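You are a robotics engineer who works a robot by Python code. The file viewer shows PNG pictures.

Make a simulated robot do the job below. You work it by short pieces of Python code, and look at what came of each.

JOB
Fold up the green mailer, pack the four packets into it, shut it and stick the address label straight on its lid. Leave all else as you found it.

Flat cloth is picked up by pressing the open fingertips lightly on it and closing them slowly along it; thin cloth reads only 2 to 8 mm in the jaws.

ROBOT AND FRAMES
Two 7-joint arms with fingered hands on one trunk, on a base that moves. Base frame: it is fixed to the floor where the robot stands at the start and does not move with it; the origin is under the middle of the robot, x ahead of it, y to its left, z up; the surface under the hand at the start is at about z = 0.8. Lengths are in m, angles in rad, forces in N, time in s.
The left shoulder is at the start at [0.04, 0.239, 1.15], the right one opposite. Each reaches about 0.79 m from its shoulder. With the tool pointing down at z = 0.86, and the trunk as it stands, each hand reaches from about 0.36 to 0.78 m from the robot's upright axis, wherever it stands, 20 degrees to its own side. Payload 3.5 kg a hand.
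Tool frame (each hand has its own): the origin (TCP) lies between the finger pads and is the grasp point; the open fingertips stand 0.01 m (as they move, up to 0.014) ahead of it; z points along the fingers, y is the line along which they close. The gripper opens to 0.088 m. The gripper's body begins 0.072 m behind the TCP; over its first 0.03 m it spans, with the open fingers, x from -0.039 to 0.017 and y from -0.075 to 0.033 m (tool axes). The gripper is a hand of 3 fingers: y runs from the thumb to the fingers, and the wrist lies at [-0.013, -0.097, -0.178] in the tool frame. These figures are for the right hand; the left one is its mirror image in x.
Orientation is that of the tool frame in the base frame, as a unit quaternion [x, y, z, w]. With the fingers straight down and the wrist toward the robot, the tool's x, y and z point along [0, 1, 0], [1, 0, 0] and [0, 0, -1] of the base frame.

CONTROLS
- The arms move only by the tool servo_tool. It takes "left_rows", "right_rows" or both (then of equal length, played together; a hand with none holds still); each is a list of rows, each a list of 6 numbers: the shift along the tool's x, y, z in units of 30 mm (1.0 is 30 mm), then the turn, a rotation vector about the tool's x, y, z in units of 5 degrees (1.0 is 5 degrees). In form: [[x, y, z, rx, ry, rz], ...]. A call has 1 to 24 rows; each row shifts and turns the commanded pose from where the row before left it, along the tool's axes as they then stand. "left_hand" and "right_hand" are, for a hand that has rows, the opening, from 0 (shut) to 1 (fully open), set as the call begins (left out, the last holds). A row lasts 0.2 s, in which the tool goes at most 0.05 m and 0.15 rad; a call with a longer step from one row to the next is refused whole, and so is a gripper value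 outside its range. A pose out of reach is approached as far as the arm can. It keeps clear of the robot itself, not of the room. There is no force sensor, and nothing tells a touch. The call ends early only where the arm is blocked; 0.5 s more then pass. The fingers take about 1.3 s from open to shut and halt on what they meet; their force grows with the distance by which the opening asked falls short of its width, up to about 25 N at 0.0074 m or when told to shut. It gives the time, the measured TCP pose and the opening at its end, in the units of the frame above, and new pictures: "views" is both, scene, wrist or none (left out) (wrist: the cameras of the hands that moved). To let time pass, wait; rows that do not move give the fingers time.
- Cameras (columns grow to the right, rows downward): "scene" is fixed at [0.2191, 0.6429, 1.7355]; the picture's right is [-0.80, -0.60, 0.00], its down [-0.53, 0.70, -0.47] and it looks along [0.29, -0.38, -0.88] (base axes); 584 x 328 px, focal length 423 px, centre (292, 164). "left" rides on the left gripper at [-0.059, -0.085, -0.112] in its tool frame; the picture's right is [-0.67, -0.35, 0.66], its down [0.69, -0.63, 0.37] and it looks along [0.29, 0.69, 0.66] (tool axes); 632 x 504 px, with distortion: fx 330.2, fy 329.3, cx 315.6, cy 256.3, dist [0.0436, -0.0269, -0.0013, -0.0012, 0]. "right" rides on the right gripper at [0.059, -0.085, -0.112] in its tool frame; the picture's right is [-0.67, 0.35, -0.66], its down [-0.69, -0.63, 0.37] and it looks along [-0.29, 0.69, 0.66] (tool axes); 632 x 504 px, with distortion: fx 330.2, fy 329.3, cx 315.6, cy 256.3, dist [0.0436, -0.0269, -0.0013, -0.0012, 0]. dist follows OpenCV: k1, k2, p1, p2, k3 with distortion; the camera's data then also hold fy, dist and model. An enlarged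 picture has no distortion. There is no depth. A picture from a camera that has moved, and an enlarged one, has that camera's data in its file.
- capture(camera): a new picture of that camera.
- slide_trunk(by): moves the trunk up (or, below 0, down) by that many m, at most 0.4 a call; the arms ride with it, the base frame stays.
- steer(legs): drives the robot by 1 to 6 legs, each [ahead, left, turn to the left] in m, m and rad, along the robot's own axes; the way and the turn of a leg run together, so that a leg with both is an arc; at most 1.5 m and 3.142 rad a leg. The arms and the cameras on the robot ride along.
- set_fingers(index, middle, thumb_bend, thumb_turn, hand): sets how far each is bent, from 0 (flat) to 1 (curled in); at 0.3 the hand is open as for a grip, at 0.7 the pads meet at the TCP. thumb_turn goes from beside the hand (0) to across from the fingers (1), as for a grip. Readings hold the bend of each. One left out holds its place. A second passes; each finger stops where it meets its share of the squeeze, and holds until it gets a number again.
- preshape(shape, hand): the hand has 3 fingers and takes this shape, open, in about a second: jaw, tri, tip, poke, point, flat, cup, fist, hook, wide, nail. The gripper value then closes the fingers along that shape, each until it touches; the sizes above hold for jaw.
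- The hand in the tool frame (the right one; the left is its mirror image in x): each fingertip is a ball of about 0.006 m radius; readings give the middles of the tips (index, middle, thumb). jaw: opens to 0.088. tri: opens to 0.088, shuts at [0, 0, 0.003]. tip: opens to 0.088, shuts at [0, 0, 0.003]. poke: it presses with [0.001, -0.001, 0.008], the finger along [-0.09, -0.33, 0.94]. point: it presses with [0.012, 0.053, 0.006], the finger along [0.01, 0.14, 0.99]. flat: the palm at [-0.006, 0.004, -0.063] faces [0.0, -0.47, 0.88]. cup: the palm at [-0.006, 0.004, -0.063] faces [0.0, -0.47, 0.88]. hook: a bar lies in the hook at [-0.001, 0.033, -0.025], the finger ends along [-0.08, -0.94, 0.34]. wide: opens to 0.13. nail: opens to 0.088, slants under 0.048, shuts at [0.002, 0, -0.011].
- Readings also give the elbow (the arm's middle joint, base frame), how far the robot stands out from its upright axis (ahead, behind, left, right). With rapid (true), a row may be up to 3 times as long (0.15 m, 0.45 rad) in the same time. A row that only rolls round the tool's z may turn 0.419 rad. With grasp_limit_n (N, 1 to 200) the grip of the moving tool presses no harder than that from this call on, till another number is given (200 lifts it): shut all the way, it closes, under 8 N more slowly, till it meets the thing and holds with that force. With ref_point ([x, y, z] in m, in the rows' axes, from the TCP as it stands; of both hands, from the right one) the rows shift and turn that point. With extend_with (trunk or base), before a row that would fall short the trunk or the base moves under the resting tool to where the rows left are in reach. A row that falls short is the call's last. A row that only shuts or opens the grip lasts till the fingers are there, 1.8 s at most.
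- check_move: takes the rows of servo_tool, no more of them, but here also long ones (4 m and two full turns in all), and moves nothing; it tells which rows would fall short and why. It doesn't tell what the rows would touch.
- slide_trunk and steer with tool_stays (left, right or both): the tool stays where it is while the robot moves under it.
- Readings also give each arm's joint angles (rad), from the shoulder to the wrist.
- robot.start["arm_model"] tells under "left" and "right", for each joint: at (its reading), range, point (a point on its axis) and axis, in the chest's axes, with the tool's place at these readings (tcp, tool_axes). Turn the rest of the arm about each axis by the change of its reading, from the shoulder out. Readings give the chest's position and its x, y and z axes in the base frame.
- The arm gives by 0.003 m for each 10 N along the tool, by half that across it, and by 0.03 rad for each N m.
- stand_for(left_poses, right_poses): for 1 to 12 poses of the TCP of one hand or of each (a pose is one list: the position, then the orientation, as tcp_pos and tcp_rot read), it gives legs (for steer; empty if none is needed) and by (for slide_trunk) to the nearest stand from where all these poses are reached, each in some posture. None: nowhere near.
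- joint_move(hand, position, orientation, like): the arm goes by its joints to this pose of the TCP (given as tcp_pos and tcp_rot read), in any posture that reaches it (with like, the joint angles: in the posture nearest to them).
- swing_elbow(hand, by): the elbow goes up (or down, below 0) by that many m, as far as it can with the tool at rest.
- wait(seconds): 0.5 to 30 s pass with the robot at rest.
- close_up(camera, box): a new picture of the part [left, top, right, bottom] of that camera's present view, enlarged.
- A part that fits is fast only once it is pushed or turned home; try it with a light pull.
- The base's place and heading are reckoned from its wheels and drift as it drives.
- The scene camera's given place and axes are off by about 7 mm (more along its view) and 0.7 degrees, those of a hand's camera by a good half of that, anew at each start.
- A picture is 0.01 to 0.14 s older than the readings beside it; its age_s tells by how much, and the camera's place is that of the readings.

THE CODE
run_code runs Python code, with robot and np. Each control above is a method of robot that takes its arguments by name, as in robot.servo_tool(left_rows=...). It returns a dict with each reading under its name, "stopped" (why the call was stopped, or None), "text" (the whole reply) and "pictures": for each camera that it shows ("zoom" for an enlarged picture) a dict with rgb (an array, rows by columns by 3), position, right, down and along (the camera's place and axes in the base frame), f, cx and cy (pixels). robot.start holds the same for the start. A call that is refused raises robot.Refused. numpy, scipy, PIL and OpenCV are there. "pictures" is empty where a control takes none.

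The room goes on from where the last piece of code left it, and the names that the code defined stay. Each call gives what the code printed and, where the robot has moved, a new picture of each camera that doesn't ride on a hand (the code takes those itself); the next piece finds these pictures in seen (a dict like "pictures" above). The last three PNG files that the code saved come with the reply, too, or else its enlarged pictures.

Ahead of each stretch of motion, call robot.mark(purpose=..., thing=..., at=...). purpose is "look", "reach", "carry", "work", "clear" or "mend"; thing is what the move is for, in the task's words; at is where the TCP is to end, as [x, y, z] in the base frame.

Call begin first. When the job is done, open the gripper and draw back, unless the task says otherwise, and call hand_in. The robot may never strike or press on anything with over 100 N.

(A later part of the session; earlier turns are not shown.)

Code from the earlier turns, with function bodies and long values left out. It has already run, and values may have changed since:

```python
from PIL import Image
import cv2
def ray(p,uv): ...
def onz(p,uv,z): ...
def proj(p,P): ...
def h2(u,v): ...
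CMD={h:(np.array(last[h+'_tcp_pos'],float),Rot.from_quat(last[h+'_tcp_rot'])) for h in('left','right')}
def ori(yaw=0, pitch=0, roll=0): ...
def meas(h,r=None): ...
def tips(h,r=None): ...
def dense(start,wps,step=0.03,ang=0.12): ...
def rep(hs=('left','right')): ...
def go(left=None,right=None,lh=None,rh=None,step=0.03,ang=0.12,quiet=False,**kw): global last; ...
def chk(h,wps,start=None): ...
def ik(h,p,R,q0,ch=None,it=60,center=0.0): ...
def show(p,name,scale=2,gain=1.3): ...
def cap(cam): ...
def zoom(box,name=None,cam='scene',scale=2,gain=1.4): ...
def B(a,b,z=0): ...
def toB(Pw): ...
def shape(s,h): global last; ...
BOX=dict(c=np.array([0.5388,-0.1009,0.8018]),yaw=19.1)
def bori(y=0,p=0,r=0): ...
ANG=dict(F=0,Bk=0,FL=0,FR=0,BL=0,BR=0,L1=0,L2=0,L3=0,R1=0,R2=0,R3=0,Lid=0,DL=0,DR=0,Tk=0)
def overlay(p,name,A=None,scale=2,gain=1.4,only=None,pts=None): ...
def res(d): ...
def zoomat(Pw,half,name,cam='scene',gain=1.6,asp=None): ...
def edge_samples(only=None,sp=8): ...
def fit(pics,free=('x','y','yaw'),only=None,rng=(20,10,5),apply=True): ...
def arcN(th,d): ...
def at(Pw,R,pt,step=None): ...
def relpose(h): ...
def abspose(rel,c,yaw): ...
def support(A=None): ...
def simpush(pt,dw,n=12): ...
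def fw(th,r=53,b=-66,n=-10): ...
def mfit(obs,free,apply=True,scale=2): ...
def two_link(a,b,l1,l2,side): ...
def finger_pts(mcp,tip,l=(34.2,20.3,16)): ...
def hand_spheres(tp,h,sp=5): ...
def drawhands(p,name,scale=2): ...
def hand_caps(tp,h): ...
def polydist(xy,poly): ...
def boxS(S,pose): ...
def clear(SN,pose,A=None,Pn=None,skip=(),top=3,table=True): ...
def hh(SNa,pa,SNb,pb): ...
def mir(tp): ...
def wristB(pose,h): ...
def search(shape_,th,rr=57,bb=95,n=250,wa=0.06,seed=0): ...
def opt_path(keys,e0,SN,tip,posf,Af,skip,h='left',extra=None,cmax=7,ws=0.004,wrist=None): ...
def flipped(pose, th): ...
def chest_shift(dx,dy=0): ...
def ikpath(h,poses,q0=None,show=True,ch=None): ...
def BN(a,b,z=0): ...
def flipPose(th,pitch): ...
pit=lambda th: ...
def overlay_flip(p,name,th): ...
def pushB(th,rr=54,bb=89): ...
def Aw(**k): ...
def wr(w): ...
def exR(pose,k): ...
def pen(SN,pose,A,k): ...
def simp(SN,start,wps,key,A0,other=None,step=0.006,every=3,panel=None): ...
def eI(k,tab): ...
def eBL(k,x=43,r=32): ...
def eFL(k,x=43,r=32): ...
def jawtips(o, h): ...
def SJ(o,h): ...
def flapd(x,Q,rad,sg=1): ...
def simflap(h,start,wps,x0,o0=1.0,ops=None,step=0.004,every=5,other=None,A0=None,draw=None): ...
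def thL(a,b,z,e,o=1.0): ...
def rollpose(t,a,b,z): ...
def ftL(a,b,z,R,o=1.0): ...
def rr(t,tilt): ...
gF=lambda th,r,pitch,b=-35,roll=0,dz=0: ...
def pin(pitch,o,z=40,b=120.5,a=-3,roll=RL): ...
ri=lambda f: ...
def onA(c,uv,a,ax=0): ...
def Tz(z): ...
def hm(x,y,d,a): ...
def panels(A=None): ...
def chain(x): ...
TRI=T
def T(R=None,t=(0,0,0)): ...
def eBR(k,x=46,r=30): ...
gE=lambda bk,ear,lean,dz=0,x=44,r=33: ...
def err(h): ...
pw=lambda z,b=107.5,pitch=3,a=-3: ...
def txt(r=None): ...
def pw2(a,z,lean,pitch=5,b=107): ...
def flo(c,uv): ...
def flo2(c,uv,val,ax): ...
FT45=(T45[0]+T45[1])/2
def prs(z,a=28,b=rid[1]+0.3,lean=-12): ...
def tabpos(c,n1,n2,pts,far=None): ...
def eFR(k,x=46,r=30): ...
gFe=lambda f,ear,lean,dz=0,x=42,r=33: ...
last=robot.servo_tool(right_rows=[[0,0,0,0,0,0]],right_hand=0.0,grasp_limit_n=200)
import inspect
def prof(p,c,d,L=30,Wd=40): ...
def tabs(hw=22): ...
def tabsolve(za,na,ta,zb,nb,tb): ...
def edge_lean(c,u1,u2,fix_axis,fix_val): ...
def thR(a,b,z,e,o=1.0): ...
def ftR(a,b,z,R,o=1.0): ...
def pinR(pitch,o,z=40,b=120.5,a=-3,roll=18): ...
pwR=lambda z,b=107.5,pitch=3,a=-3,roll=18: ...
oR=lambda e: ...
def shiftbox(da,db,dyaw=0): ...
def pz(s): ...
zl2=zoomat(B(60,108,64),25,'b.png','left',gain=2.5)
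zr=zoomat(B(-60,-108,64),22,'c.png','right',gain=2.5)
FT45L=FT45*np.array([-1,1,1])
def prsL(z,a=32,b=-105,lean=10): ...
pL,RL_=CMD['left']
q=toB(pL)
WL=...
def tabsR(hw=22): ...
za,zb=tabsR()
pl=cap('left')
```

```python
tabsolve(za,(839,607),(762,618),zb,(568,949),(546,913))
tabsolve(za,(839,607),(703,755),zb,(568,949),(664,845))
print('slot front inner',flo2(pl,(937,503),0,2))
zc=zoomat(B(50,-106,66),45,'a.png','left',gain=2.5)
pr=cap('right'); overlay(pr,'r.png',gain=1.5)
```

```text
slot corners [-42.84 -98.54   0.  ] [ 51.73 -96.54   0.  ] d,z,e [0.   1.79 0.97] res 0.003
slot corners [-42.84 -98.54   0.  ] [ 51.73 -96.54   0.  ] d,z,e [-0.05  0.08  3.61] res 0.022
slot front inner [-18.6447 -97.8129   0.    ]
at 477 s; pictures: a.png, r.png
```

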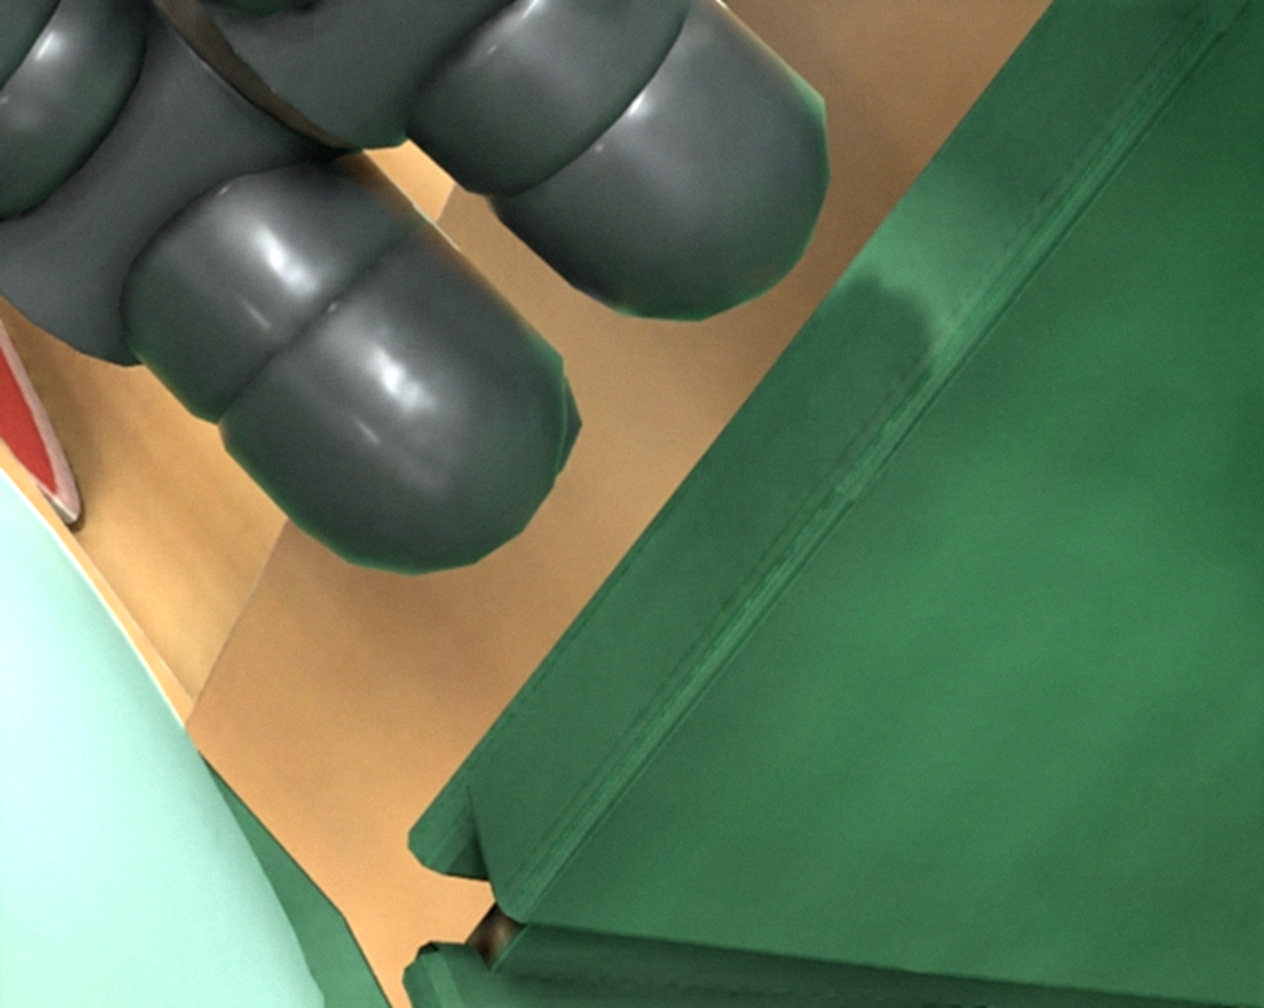

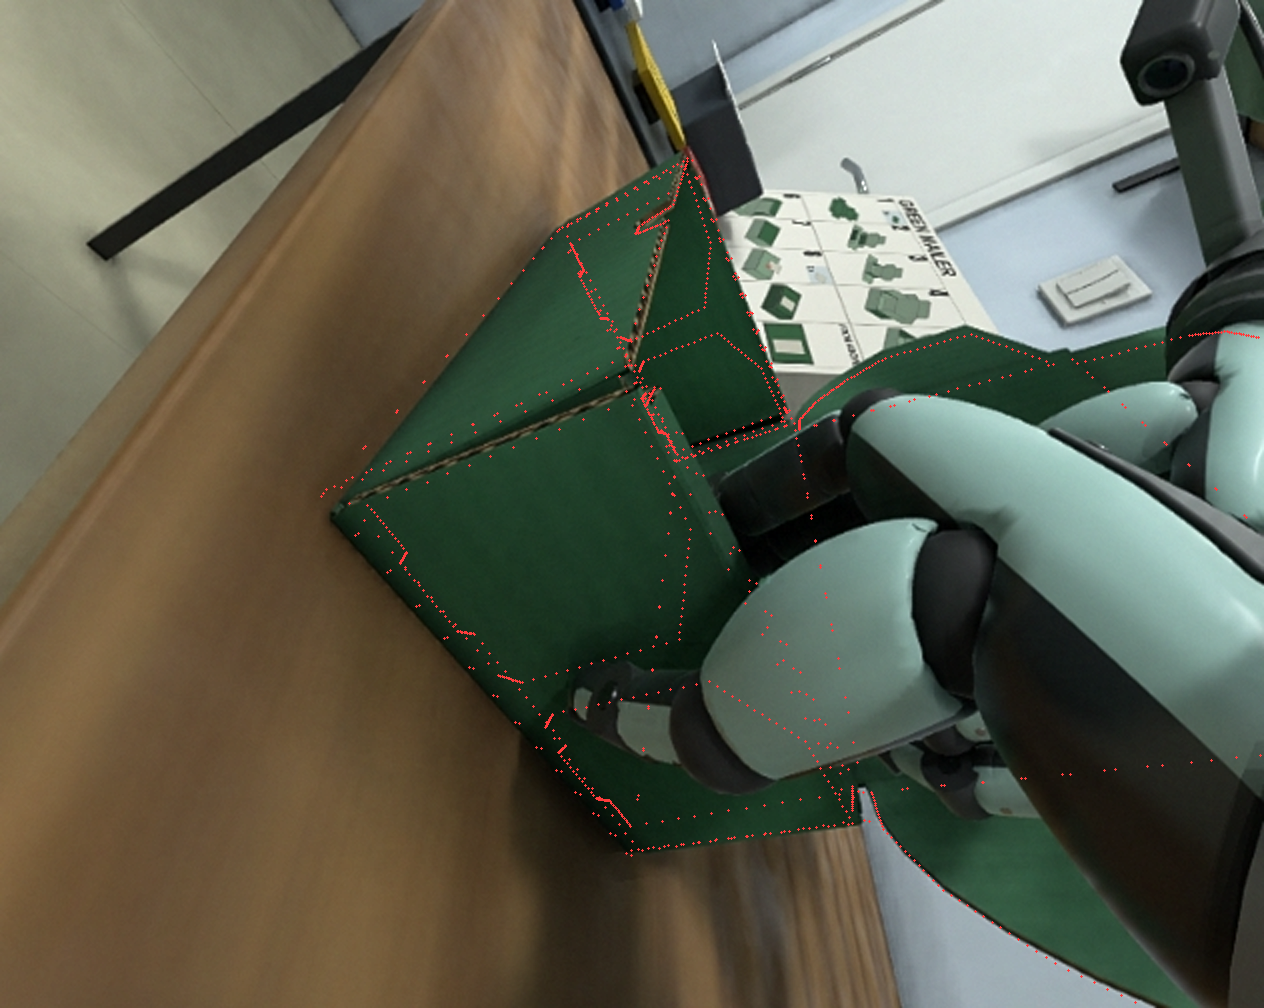

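```python
r1,r2=flo2(zc,(512,900),66.5,2),flo2(zc,(1215,10),66.5,2); f1,f2=flo2(zc,(685,178),81,2),flo2(zc,(418,425),83.7,2)
print(r1,r2,f1,f2)
db=np.interp(f1[0],[r2[0],r1[0]],[r2[1],r1[1]])-f1[1]; print('db',db)
bb=-104.5+np.clip(db+0.5,-1,5)
robot.mark(purpose='work',thing='top of the right side wall of the mailer: press down',at=[float(v) for v in prsL(70,34,bb)[0]])
go(left=[prsL(73,34,bb),prsL(64.5,34,bb)],step=0.004)
print([toB(t).round(1) for t in tips('left')]); rep()
def tabsR(hw=22):
    za=zoomat(B(-38,-99,0),hw,'a.png','left',gain=4.0)
    zb=zoomat(B(48,-98,0),hw,'b.png','left',gain=4.0)
    return za,zb
za,zb=tabsR(); zc=zoomat(B(50,-106,66),45,'c.png','left',gain=2.5)
```

```text
[ 64.3337 -97.9926  66.5   ] [ 15.5272 -98.7911  66.5   ] [  29.713  -100.4719   81.    ] [  43.7226 -100.9698   83.7   ]
db 1.912895764265599
left tcp [ 0.5166 -0.1967  0.8793] err mm [-0.4 -2.1  7.7] ang [-0.6  0.   0.2] w 0.0399 bend [0.53, 0.52, 0.53, 1.0]
[array([  27.6, -103.3,   74. ]), array([  39.5, -104.7,   76.6]), array([ 31.8, -51.6,  74.5])]
left tcp [ 0.5166 -0.1967  0.8793] err mm [-0.4 -2.1  7.7] ang [-0.6  0.   0.2] w 0.0399 bend [0.53, 0.52, 0.53, 1.0]
right tcp [ 0.4775 -0.2188  0.8361] err mm [1.  1.3 0.2] ang [ 0. -0.  0.] w 0.0102 bend [0.67, 0.66, 0.65, 1.0]
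at 478 s; pictures: scene, a.png, b.png, c.png
```

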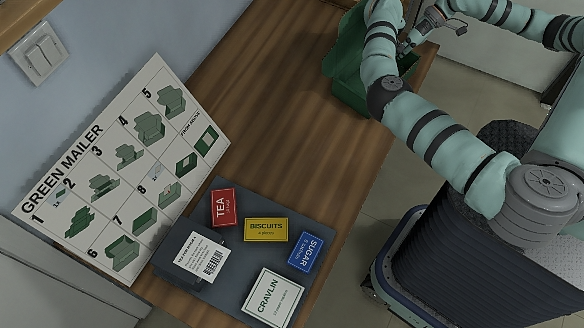

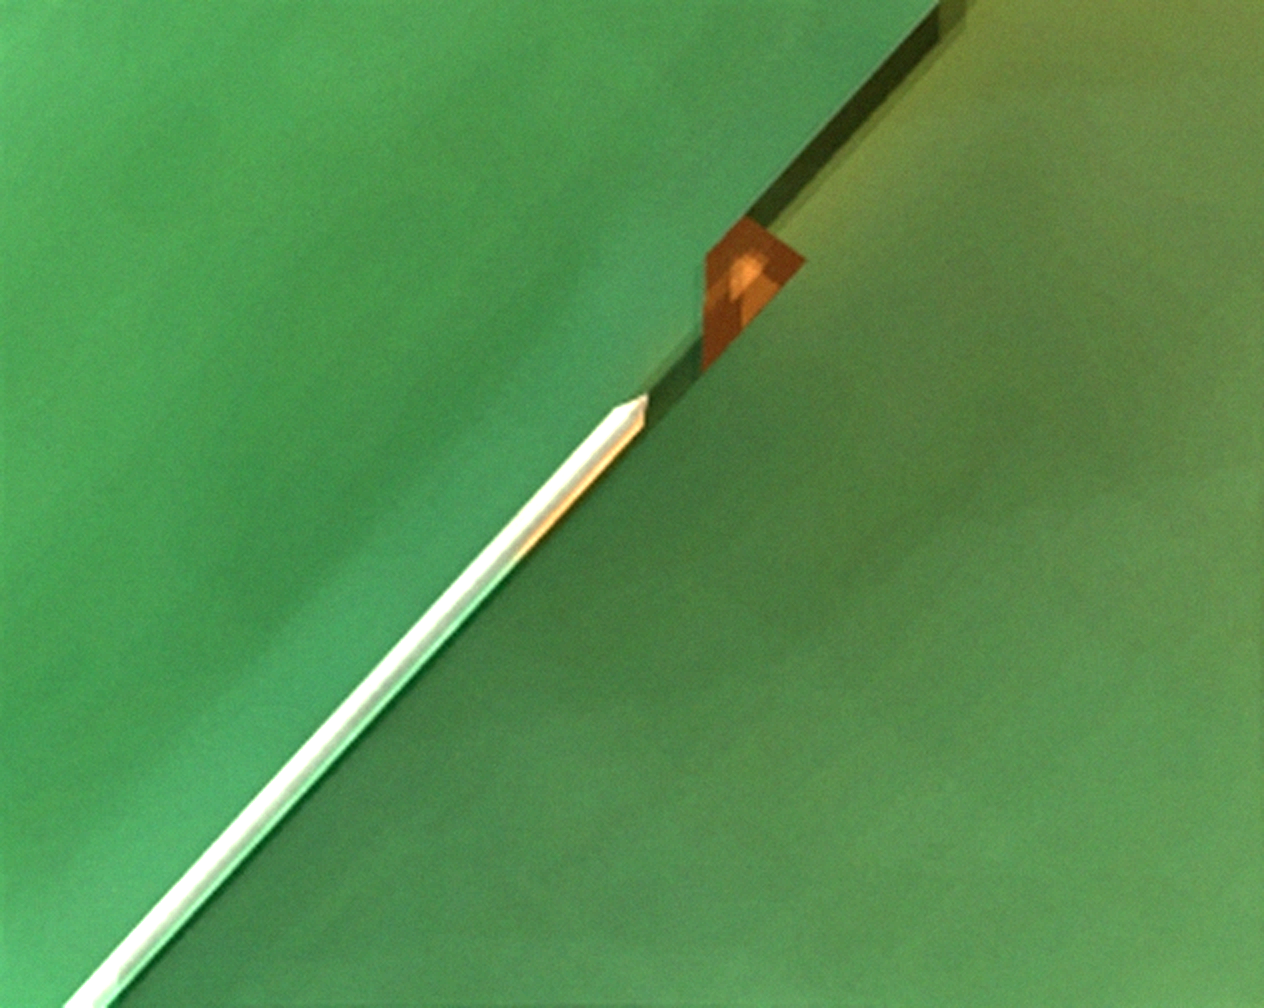

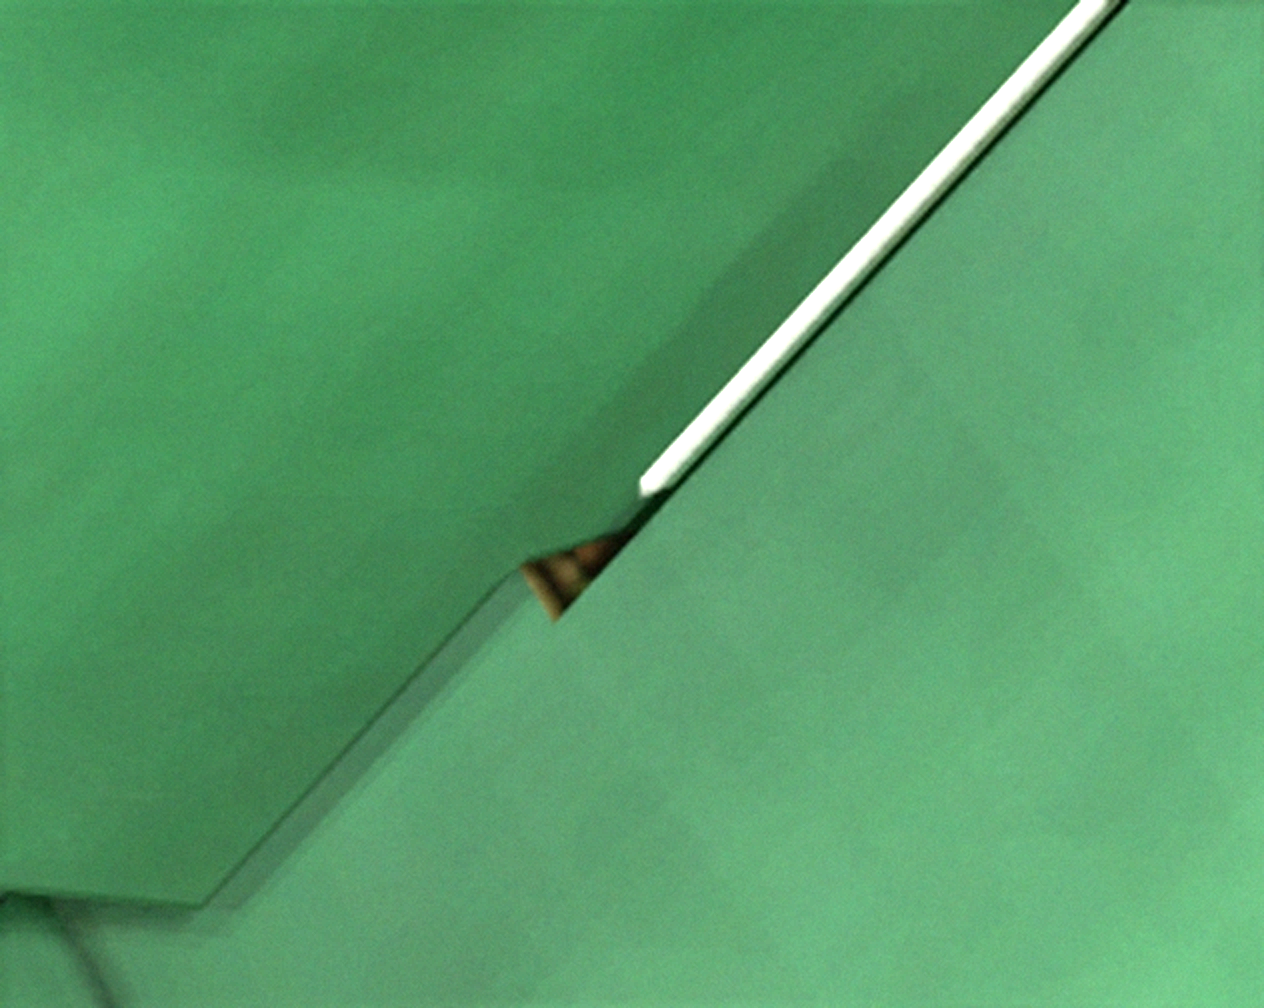

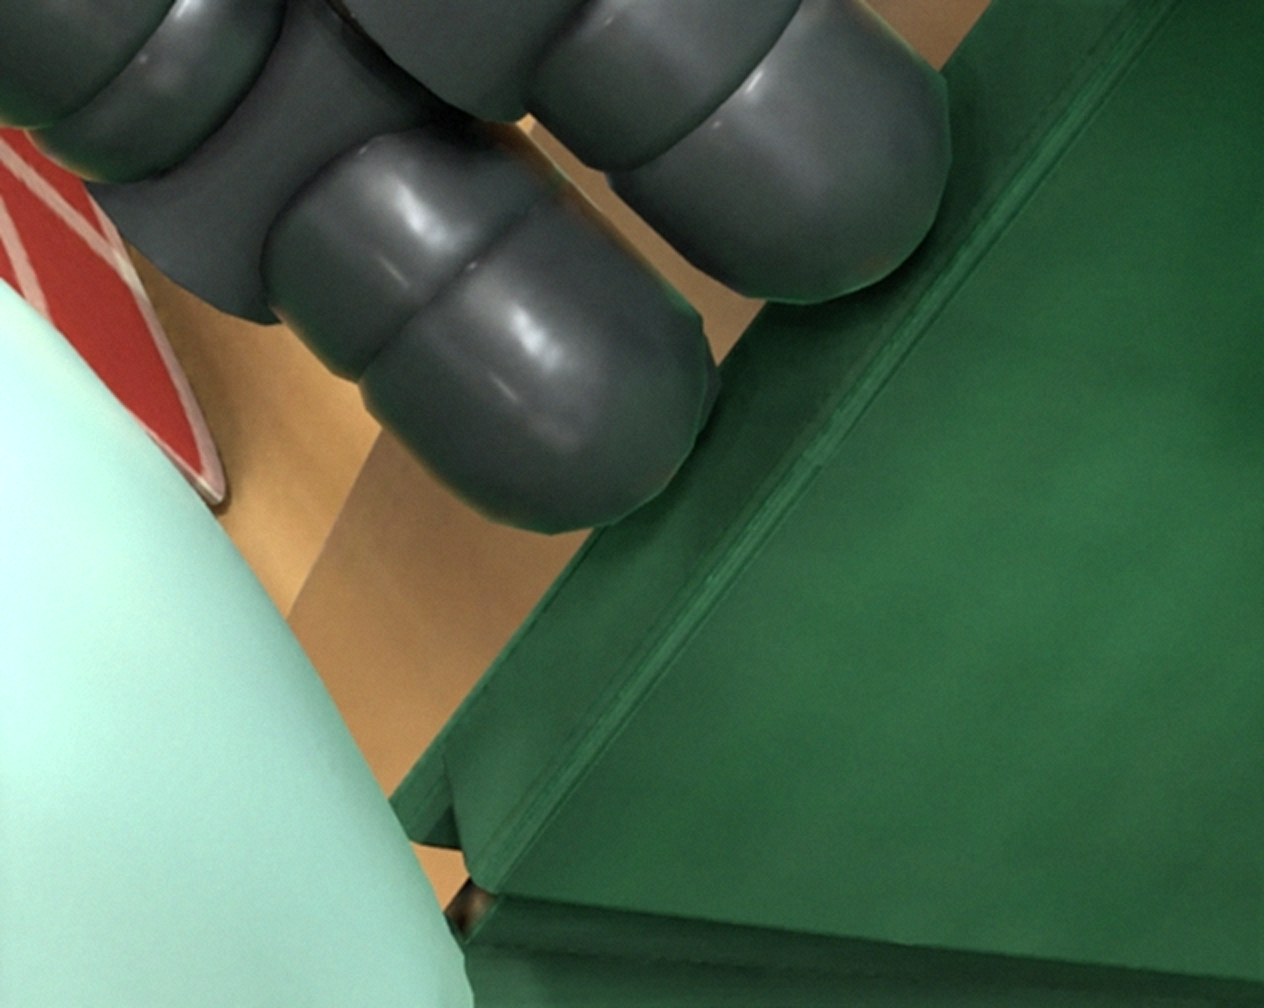

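```python
tabsolve(za,(805,260),(706,256),zb,(555,623),(521,564))
tabsolve(za,(805,260),(647,394),zb,(555,623),(641,495))
zp=zoom([150,165,350,328],'a.png',gain=1.2)
zq=zoomat(np.array([0.45,0.43,0.82]),60,'b.png','right',gain=1.5)
print(zq['position'])
```

```text
slot corners [ -43.4 -100.1    0. ] [ 51.53 -98.07   0.  ] d,z,e [0.67 1.58 0.96] res 0.021
slot corners [ -43.4 -100.1    0. ] [ 51.53 -98.07   0.  ] d,z,e [ 0.68 -0.17  3.62] res 0.024
[ 0.3742 -0.3103  0.8937]
at 478 s; pictures: a.png, b.png
```

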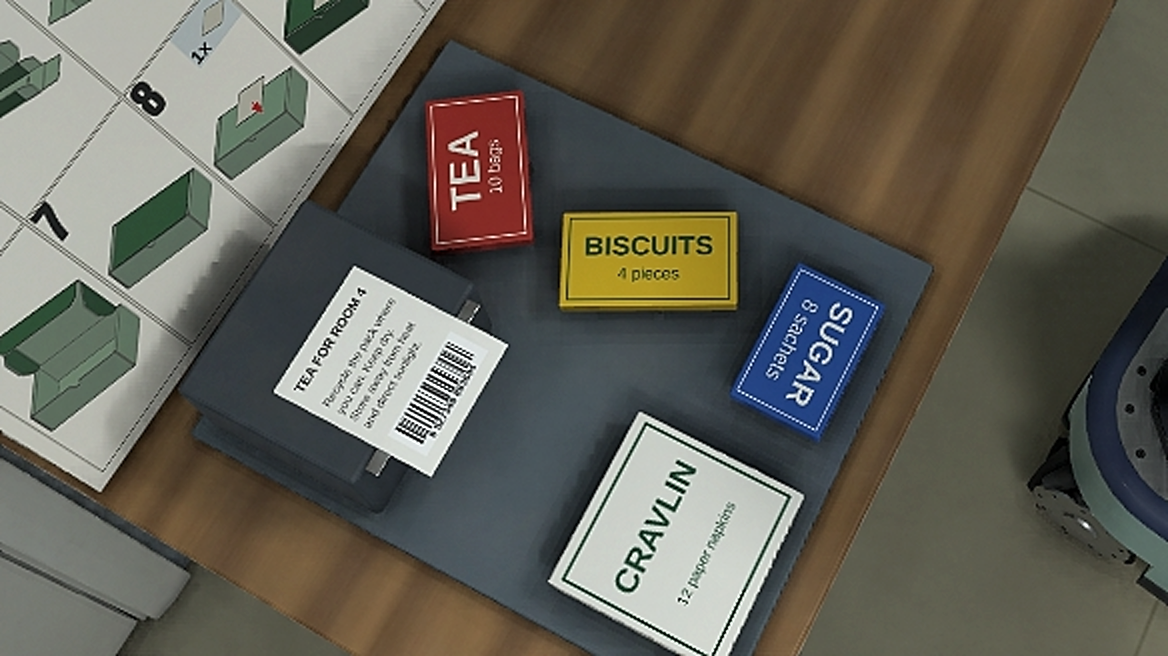

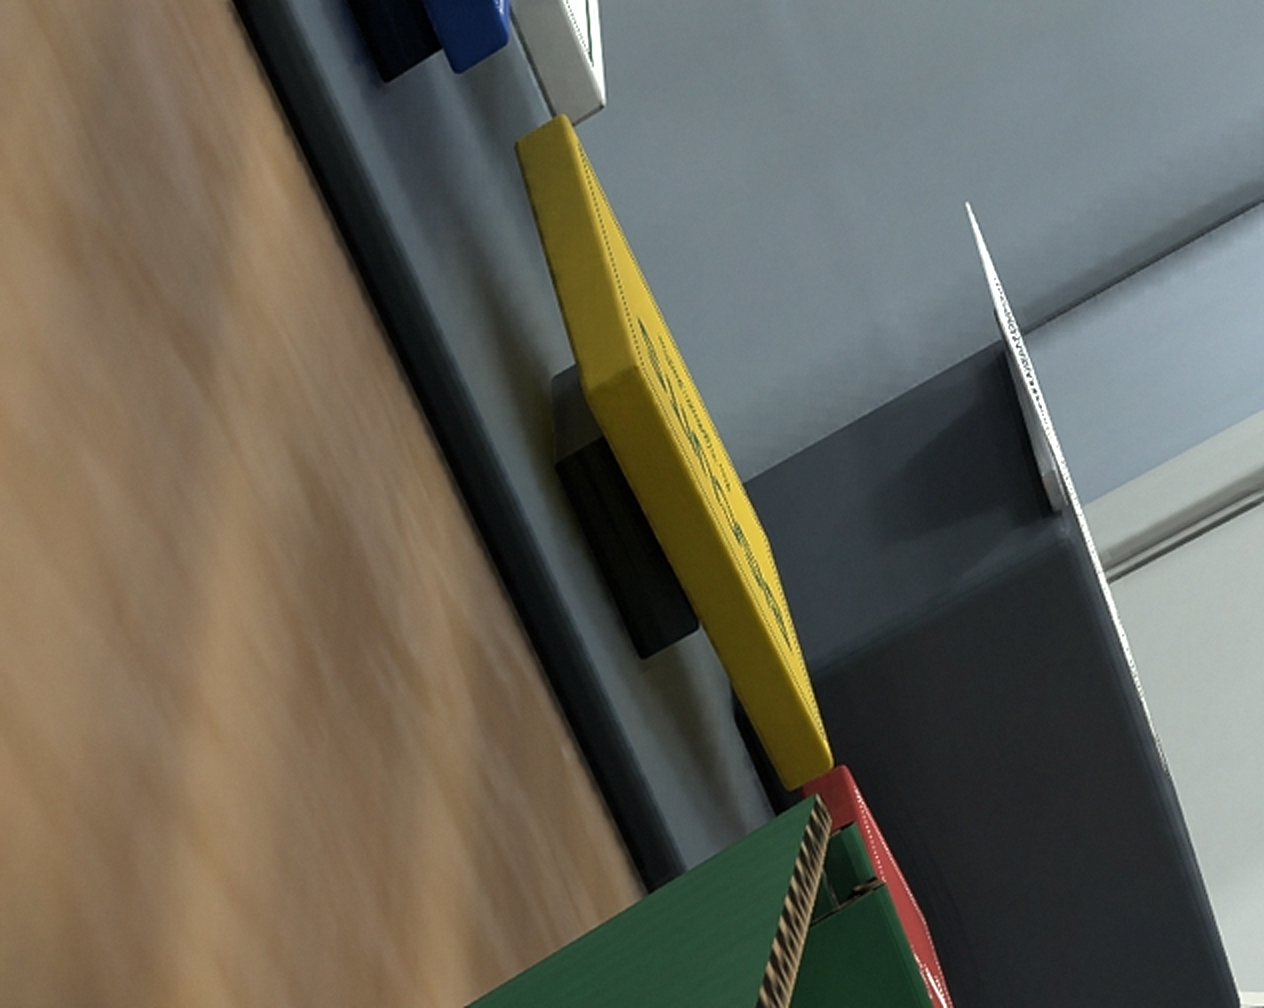

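```python
zs1=zoom([200,180,300,250],'a.png',gain=1.2)
zs2=zoom([230,222,340,328],'b.png',gain=1.1)
zq2=zoomat(np.array([0.36,0.45,0.82]),42,'c.png','right',gain=1.6)
```

```text
at 478 s; pictures: a.png, b.png, c.png
```

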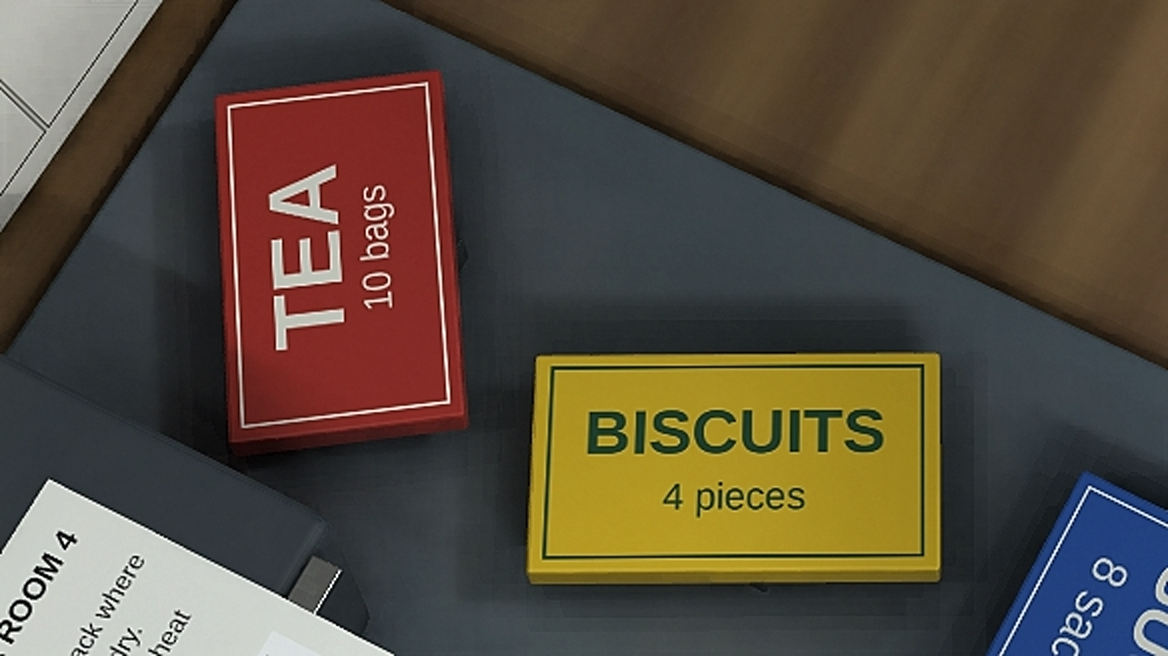

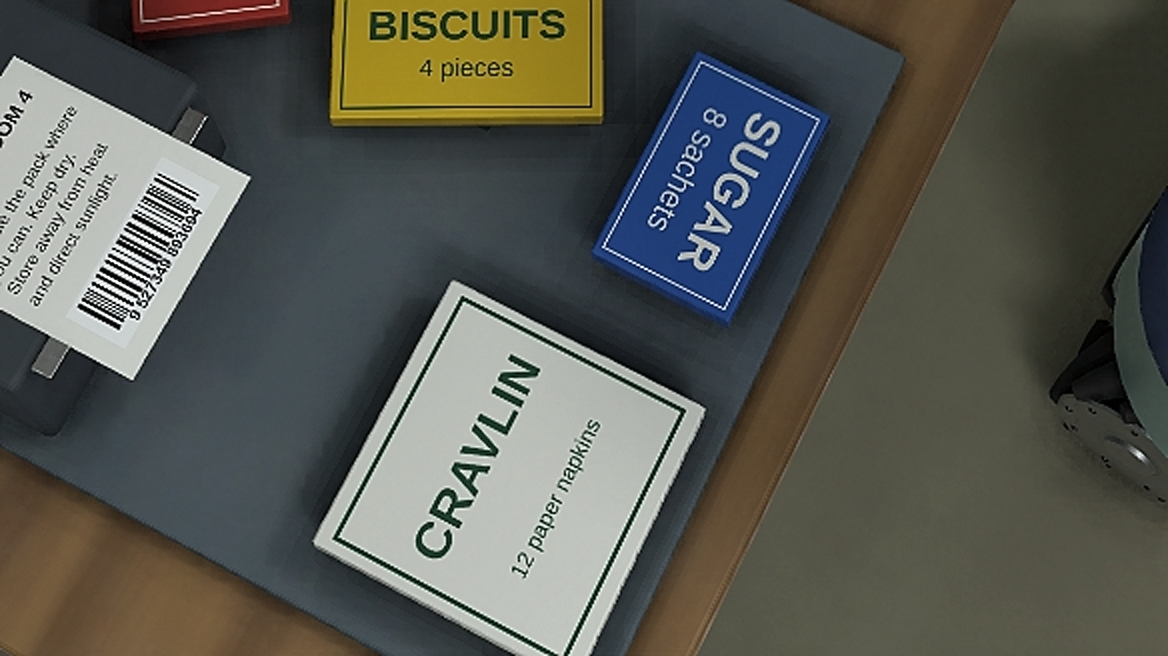

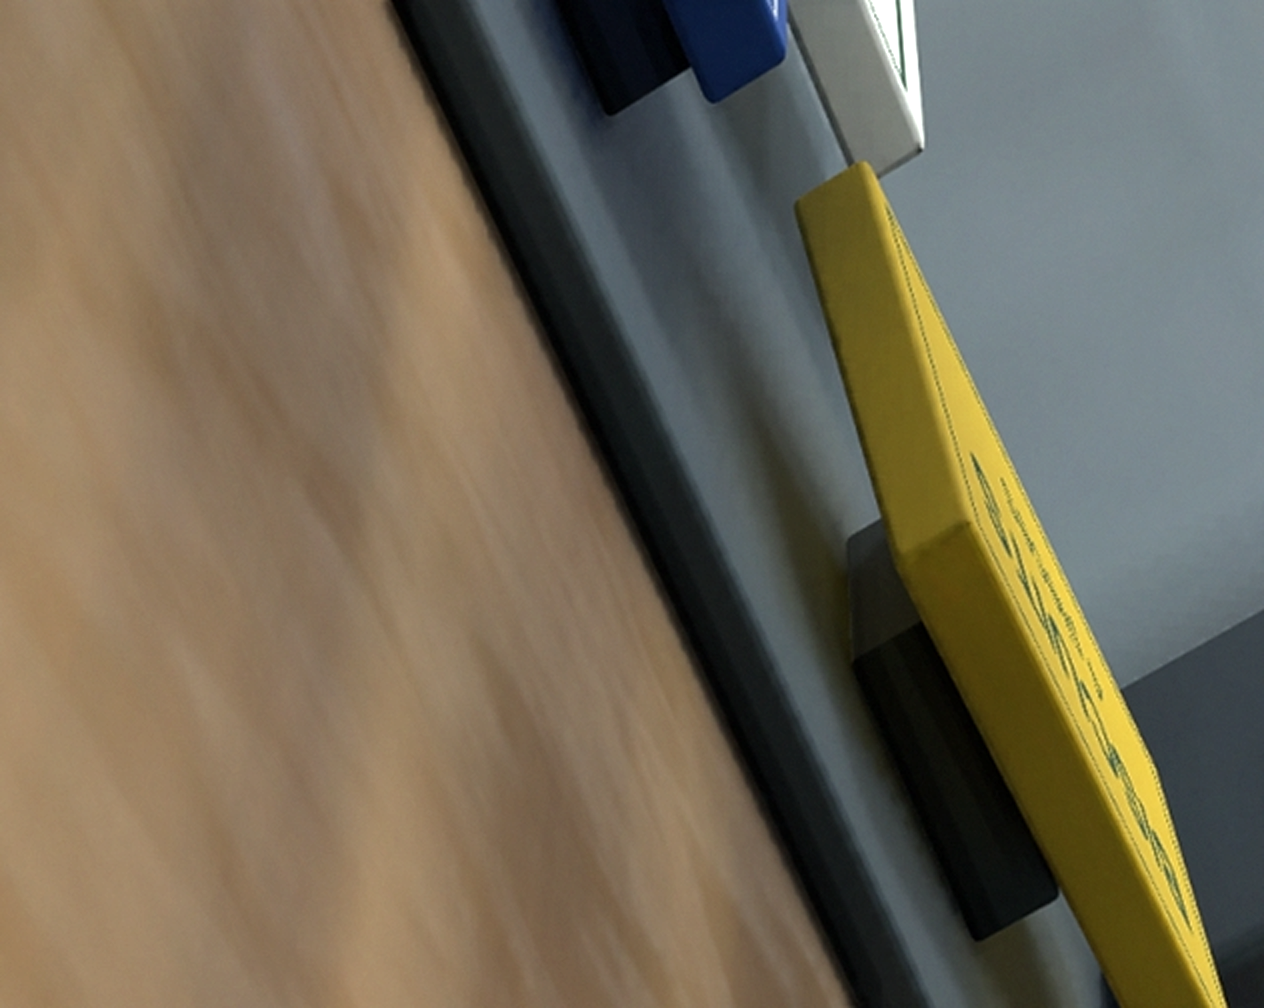

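```python
def TW(*obs):
    P,e=TRI(*obs); return B(*P),e
def thick(c,Ptop,ub):
    o=c['position']; d=ray(c,h2(*ub))[0]; s=((Ptop-o)[:2]@d[:2])/(d[:2]@d[:2]); return (Ptop[2]-(o+s*d)[2])*1000
for nm,o1,o2,ub in(('bisc',(zs1,(940,573)),(zq2,(868,162)),(796,208)),('bisc2',(zs1,(940,353)),(zq2,(968,522)),(900,570)),('sugar',(zs2,(697,53)),(zq2,(785,58)),(712,102)),('nap',(zs2,(454,281)),(zq2,(923,150)),(865,183)),('tea',(zs1,(463,413)),(zq,(846,765)),(800,790))):
    P,e=TW(o1,o2); print(nm,P.round(4),e,'t',thick(o2[0],P,ub).round(1))
print('label near corner',TW((zs2,(134,380)),(zq,(967,203))))
def rectfit(c,us,z):
    Q=np.array([onz(c,h2(*u),z) for u in us])[:,:2]
    if len(Q)==3: Q=np.r_[Q,[Q[0]+Q[2]-Q[1]]]
    e1=(Q[1]-Q[0]+Q[2]-Q[3])/2; e2=(Q[2]-Q[1]+Q[3]-Q[0])/2
    return dict(c=Q.mean(0),l1=np.linalg.norm(e1),h1=np.degrees(np.arctan2(e1[1],e1[0])),l2=np.linalg.norm(e2),h2=np.degrees(np.arctan2(e2[1],e2[0])))
for nm,c,us in(('tea',zs1,[(216,97),(440,71),(463,413),(229,442)]),('bisc',zs1,[(536,355),(940,353),(940,573),(528,573)]),('sugar',zs2,[(697,53),(831,119),(727,316),(593,251)]),('nap',zs2,[(314,541),(454,281),(705,408)])):
    print(nm,{k:np.round(v,4) for k,v in rectfit(c,us,0.829).items()})
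```

```text
bisc [0.4026 0.4149 0.8292] [1.3 1.3] t 9.2
bisc2 [0.436  0.37   0.8289] [0.7 0.7] t 8.8
sugar [0.3894 0.3739 0.8289] [0.7 0.7] t 8.8
nap [0.4083 0.4939 0.8292] [0.9 0.9] t 8.0
tea [0.52   0.4529 0.8295] [0.7 0.7] t 9.5
label near corner (array([0.4605, 0.5912, 0.8823]), array([1., 1.]))
tea {'c': array([0.5723, 0.4395]), 'l1': np.float64(0.0572), 'h1': np.float64(-135.5728), 'l2': np.float64(0.0935), 'h2': np.float64(134.1137)}
bisc {'c': array([0.458 , 0.4225]), 'l1': np.float64(0.0995), 'h1': np.float64(-142.8713), 'l2': np.float64(0.0561), 'h2': np.float64(127.6095)}
sugar {'c': array([0.3552, 0.4102]), 'l1': np.float64(0.0536), 'h1': np.float64(-169.7957), 'l2': np.float64(0.0823), 'h2': np.float64(99.0231)}
nap {'c': array([0.3502, 0.5336]), 'l1': np.float64(0.0987), 'h1': np.float64(-79.8106), 'l2': np.float64(0.0985), 'h2': np.float64(-169.6156)}
at 478 s; pictures: none, as the robot has not moved
```

```python
PK={'napkins':dict(c=[0.3502,0.5336],yaw=-79.7,w=0.0986),'biscuits':dict(c=[0.458,0.4225],yaw=-52.6,w=0.056),'tea':dict(c=[0.5723,0.4395],yaw=44.3,w=0.057),'sugar':dict(c=[0.3552,0.4102],yaw=9.6,w=0.0536)}
for u in ((305,201),(478,283),(358,485),(179,390)): print('disp',onz(zp,h2(*u),0.880).round(3))
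for u in ((100,490),(445,0)): print('sign',onz(zp,h2(*u),0.80).round(3))
def pk(n,z): d=PK[n]; return (np.array([*d['c'],z]),ori(d['yaw']))
pl_=lambda z,yaw,a=6,b=12:(B(a,b,z),bori(yaw))
seq=[prsL(100,30,-95),(B(0,120,125),bori(-85,0,5)),pk('napkins',0.90),pk('napkins',0.823),pk('napkins',0.90),(B(-15,130,100),bori(-90)),pl_(90,-90),pl_(5,-90),pl_(95,-90)]
r=chk('left',seq)
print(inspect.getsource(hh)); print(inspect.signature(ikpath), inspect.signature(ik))
tw=np.array([[-0.005,0.069,-0.012],[0.009,0.07,-0.012],[0,-0.07,-0.012]])
SW=hand_spheres(tw,'left')
for b in (0,8,14):
    print(b,clear(SW,pl_(5,-90,6,b),top=3),hh(SW,pl_(5,-90,6,b),SJ(0.1,'right'),meas('right')),min(hh(SW,pl_(z,-90,6,b),SJ(0.1,'right'),meas('right')) for z in range(5,100,10)))
```

```text
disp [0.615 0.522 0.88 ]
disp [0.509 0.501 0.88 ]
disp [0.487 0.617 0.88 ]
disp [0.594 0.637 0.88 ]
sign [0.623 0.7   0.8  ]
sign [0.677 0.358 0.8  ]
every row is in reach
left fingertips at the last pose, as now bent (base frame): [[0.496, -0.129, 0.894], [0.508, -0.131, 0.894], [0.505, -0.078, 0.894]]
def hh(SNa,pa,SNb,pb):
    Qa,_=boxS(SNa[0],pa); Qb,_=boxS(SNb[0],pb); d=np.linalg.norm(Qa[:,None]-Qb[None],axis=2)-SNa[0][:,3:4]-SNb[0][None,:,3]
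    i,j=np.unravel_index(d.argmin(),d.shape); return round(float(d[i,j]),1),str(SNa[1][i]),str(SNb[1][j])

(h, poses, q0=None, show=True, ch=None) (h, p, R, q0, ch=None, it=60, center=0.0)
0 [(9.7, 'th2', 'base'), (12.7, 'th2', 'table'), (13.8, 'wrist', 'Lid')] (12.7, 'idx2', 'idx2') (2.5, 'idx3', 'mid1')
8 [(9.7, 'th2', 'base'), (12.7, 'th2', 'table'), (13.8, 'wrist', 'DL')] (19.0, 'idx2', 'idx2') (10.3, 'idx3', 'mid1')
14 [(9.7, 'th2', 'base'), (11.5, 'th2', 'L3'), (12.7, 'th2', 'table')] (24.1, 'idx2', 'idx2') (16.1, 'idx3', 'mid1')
at 478 s; pictures: scene
```

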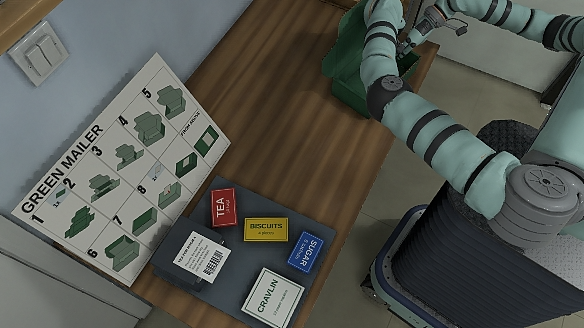

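```python
robot.mark(purpose='reach',thing='packet of napkins',at=[0.3502,0.5336,0.823])
go(left=[prsL(80,34,-101)+(0.016,),prsL(104,28,-80),(B(0,100,128),bori(-86,0,5)),(np.array([0.375,0.43,0.915]),ori(-82)),pk('napkins',0.868)],lh=1.0,step=0.045,ang=0.12)
shape('wide','left')
def drawrect(p,name,rects,gain=1.3,pts=None):
    Q=[]
    for c,l1,l2,h,z in rects:
        e1=np.array([np.cos(np.radians(h)),np.sin(np.radians(h))]); e2=np.array([-e1[1],e1[0]])
        C=[np.r_[np.array(c)+s*e1*l1/2+t*e2*l2/2,z] for s,t in((1,1),(1,-1),(-1,-1),(-1,1))]
        for i in range(4): Q+=list(np.linspace(C[i],C[(i+1)%4],16))
    im=np.clip(cv2.resize(p['rgb'],None,fx=2,fy=2,interpolation=cv2.INTER_CUBIC)*gain,0,255).astype(np.uint8)
    for u in proj(p,np.array(Q))*2+0.5:
        if np.abs(u).max()<5000: cv2.circle(im,(int(round(u[0])),int(round(u[1]))),2,(255,0,255),-1)
    Image.fromarray(im).save(name)
RC={'napkins':([0.3502,0.5336],0.0986,0.0986,-79.7,0.829),'biscuits':([0.458,0.4225],0.056,0.0995,-52.6,0.829),'tea':([0.5723,0.4395],0.057,0.0935,44.3,0.829),'sugar':([0.3552,0.4102],0.0536,0.0823,9.6,0.829)}
pl=cap('left'); drawrect(pl,'l.png',RC.values())
z6=zoom([310,15,440,125],'a.png',gain=1.8); overlay(z6,'a.png',gain=1.8)
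```

```text
left tcp [0.3521 0.5344 0.8676] err mm [ 1.9  0.8 -0.4] ang [0.1 0.2 0. ] w 0.0799 bend [0.32, 0.3, 0.35, 0.97]
None [[-0.0052, 0.0695, -0.0122], [0.0103, 0.0689, -0.0098], [0.0004, -0.0702, -0.0121]] [0.13, 0.17, 0.0, 1.0] 0.1286
at 486 s; pictures: scene, l.png, a.png
```

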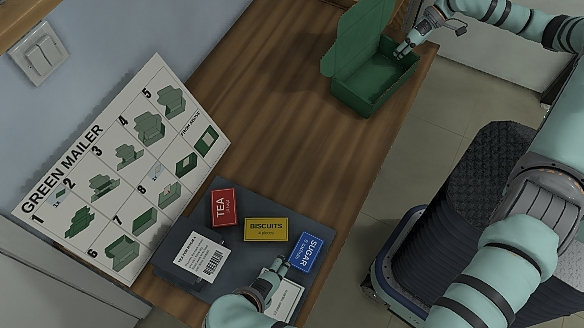

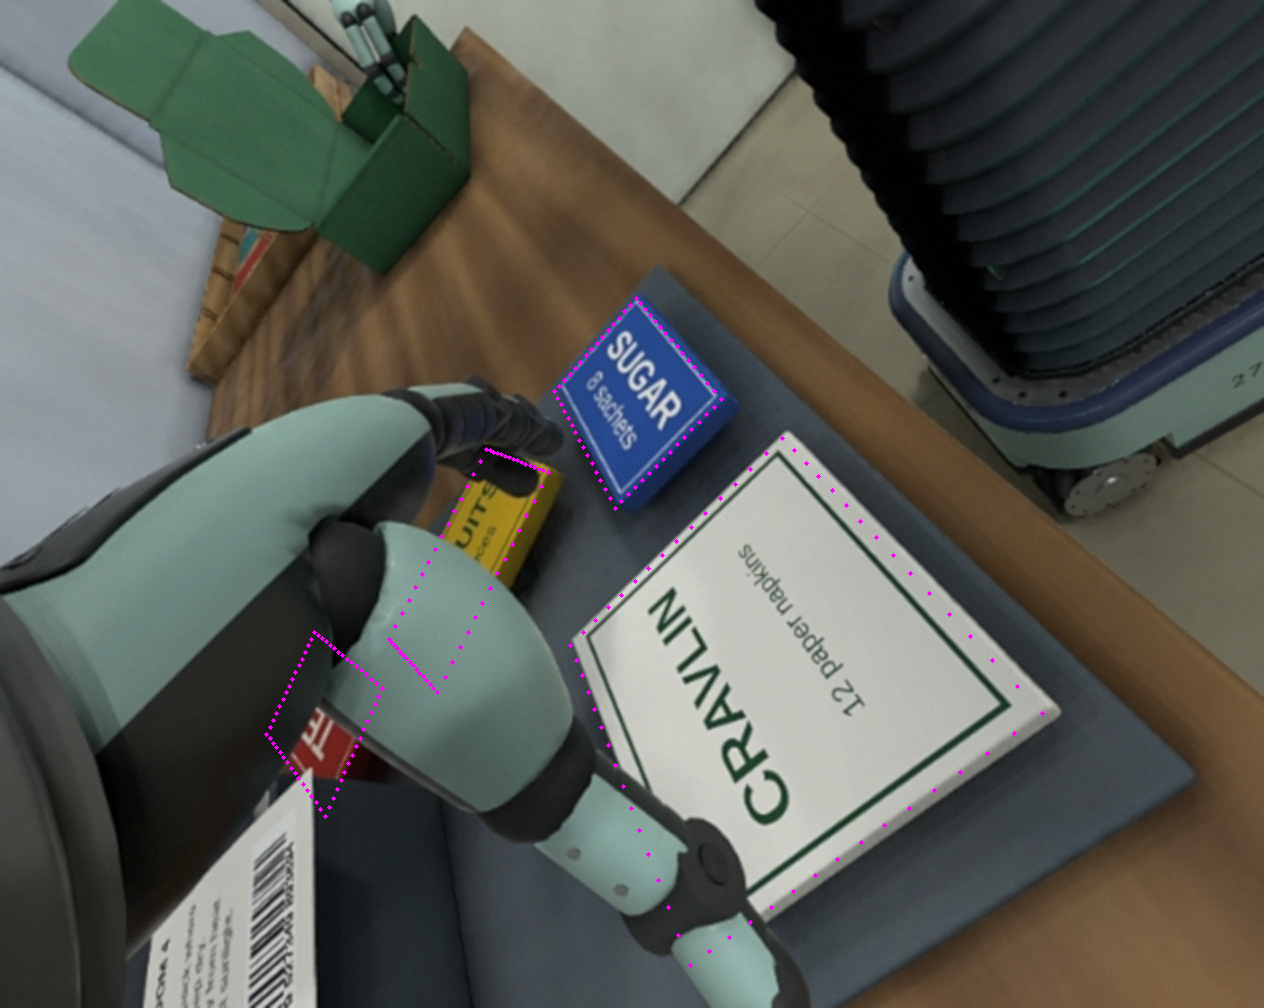

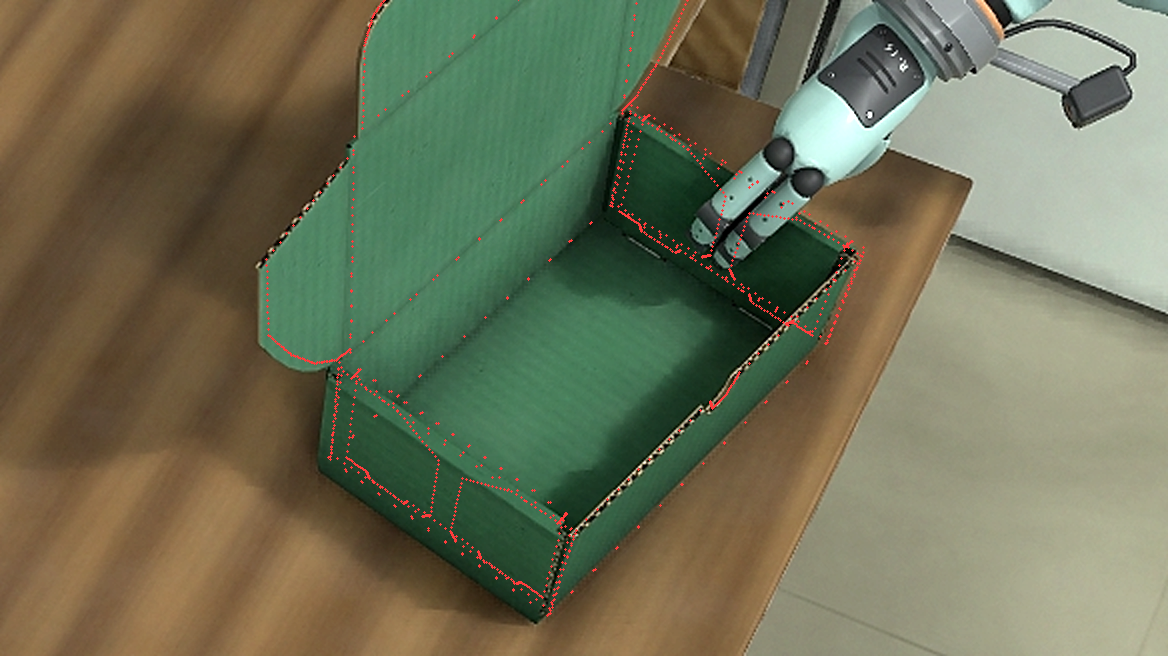

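```python
obs=[(z6,'L1',(0,-65,-1.35),(318,468)),(z6,'L1',(0,65,-1.35),(535,623)),(z6,'L1',(66.2,-65,-1.35),(326,378)),(z6,'F',(63.7,108.3,-1.3),(857,254)),(z6,'F',(63.7,-108.3,-1.3),(570,533)),(z6,'base',(47.1,-102.3),(624,236)),(z6,'base',(20.5,-102.3),(661,260)),(z6,'base',(-20.5,-102.3),(733,303)),
 (pl,'L1',(0,-65,-1.35),(386,273)),(pl,'L1',(0,65,-1.35),(470,174)),(pl,'F',(63.7,108.3,-2.7),(415,15)),(pl,'DL',(55,-97),(171,186)),(z6,'DL',(55,-97),(260,267)),(pl,'Bk',(65.5,108.3),(316,228))]
mfit(obs,['x','y','yaw','F','Bk','Lid']); print(BOX)
robot.mark(purpose='reach',thing='packet of napkins',at=[0.3502,0.5336,0.823])
PK['napkins']['c']=[0.3490,0.5325]
go(left=[pk('napkins',0.834),pk('napkins',0.8235)],lh=0.93,step=0.017)
print(tips('left'))
go(left=[CMD['left']],lh=0.6,grasp_limit_n=8)
print(tips('left'),last['left_fingertips'])
pl=cap('left'); show(pl,'l.png')
```

```text
{'x': 2.1, 'y': 4.9, 'yaw': 0.5, 'F': 89.1, 'Bk': 93.4, 'Lid': -11.6} res mm 5.5
{'c': array([ 0.4962, -0.1106,  0.8018]), 'yaw': -5.5550699143730755}
left tcp [0.3493 0.5323 0.8232] err mm [ 0.3 -0.2 -0.3] ang [-0.   0.3  0. ] w 0.1178 bend [0.24, 0.2, 0.0, 1.0]
[[0.3552 0.4724 0.8282]
 [0.3698 0.4709 0.8303]
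 [0.3393 0.59   0.8269]]
left tcp [0.3495 0.5293 0.8241] err mm [ 0.5 -3.2  0.6] ang [-0.1  0.2  0.1] w 0.0985 bend [0.26, 0.28, 0.0, 0.99]
[[0.3542 0.4746 0.8239]
 [0.3683 0.4779 0.8242]
 [0.3392 0.5863 0.8273]] [[-0.0053, 0.0546, 0.0003], [0.0092, 0.054, -0.0001], [0.0002, -0.0579, -0.0033]]
at 488 s; pictures: scene, l.png
```

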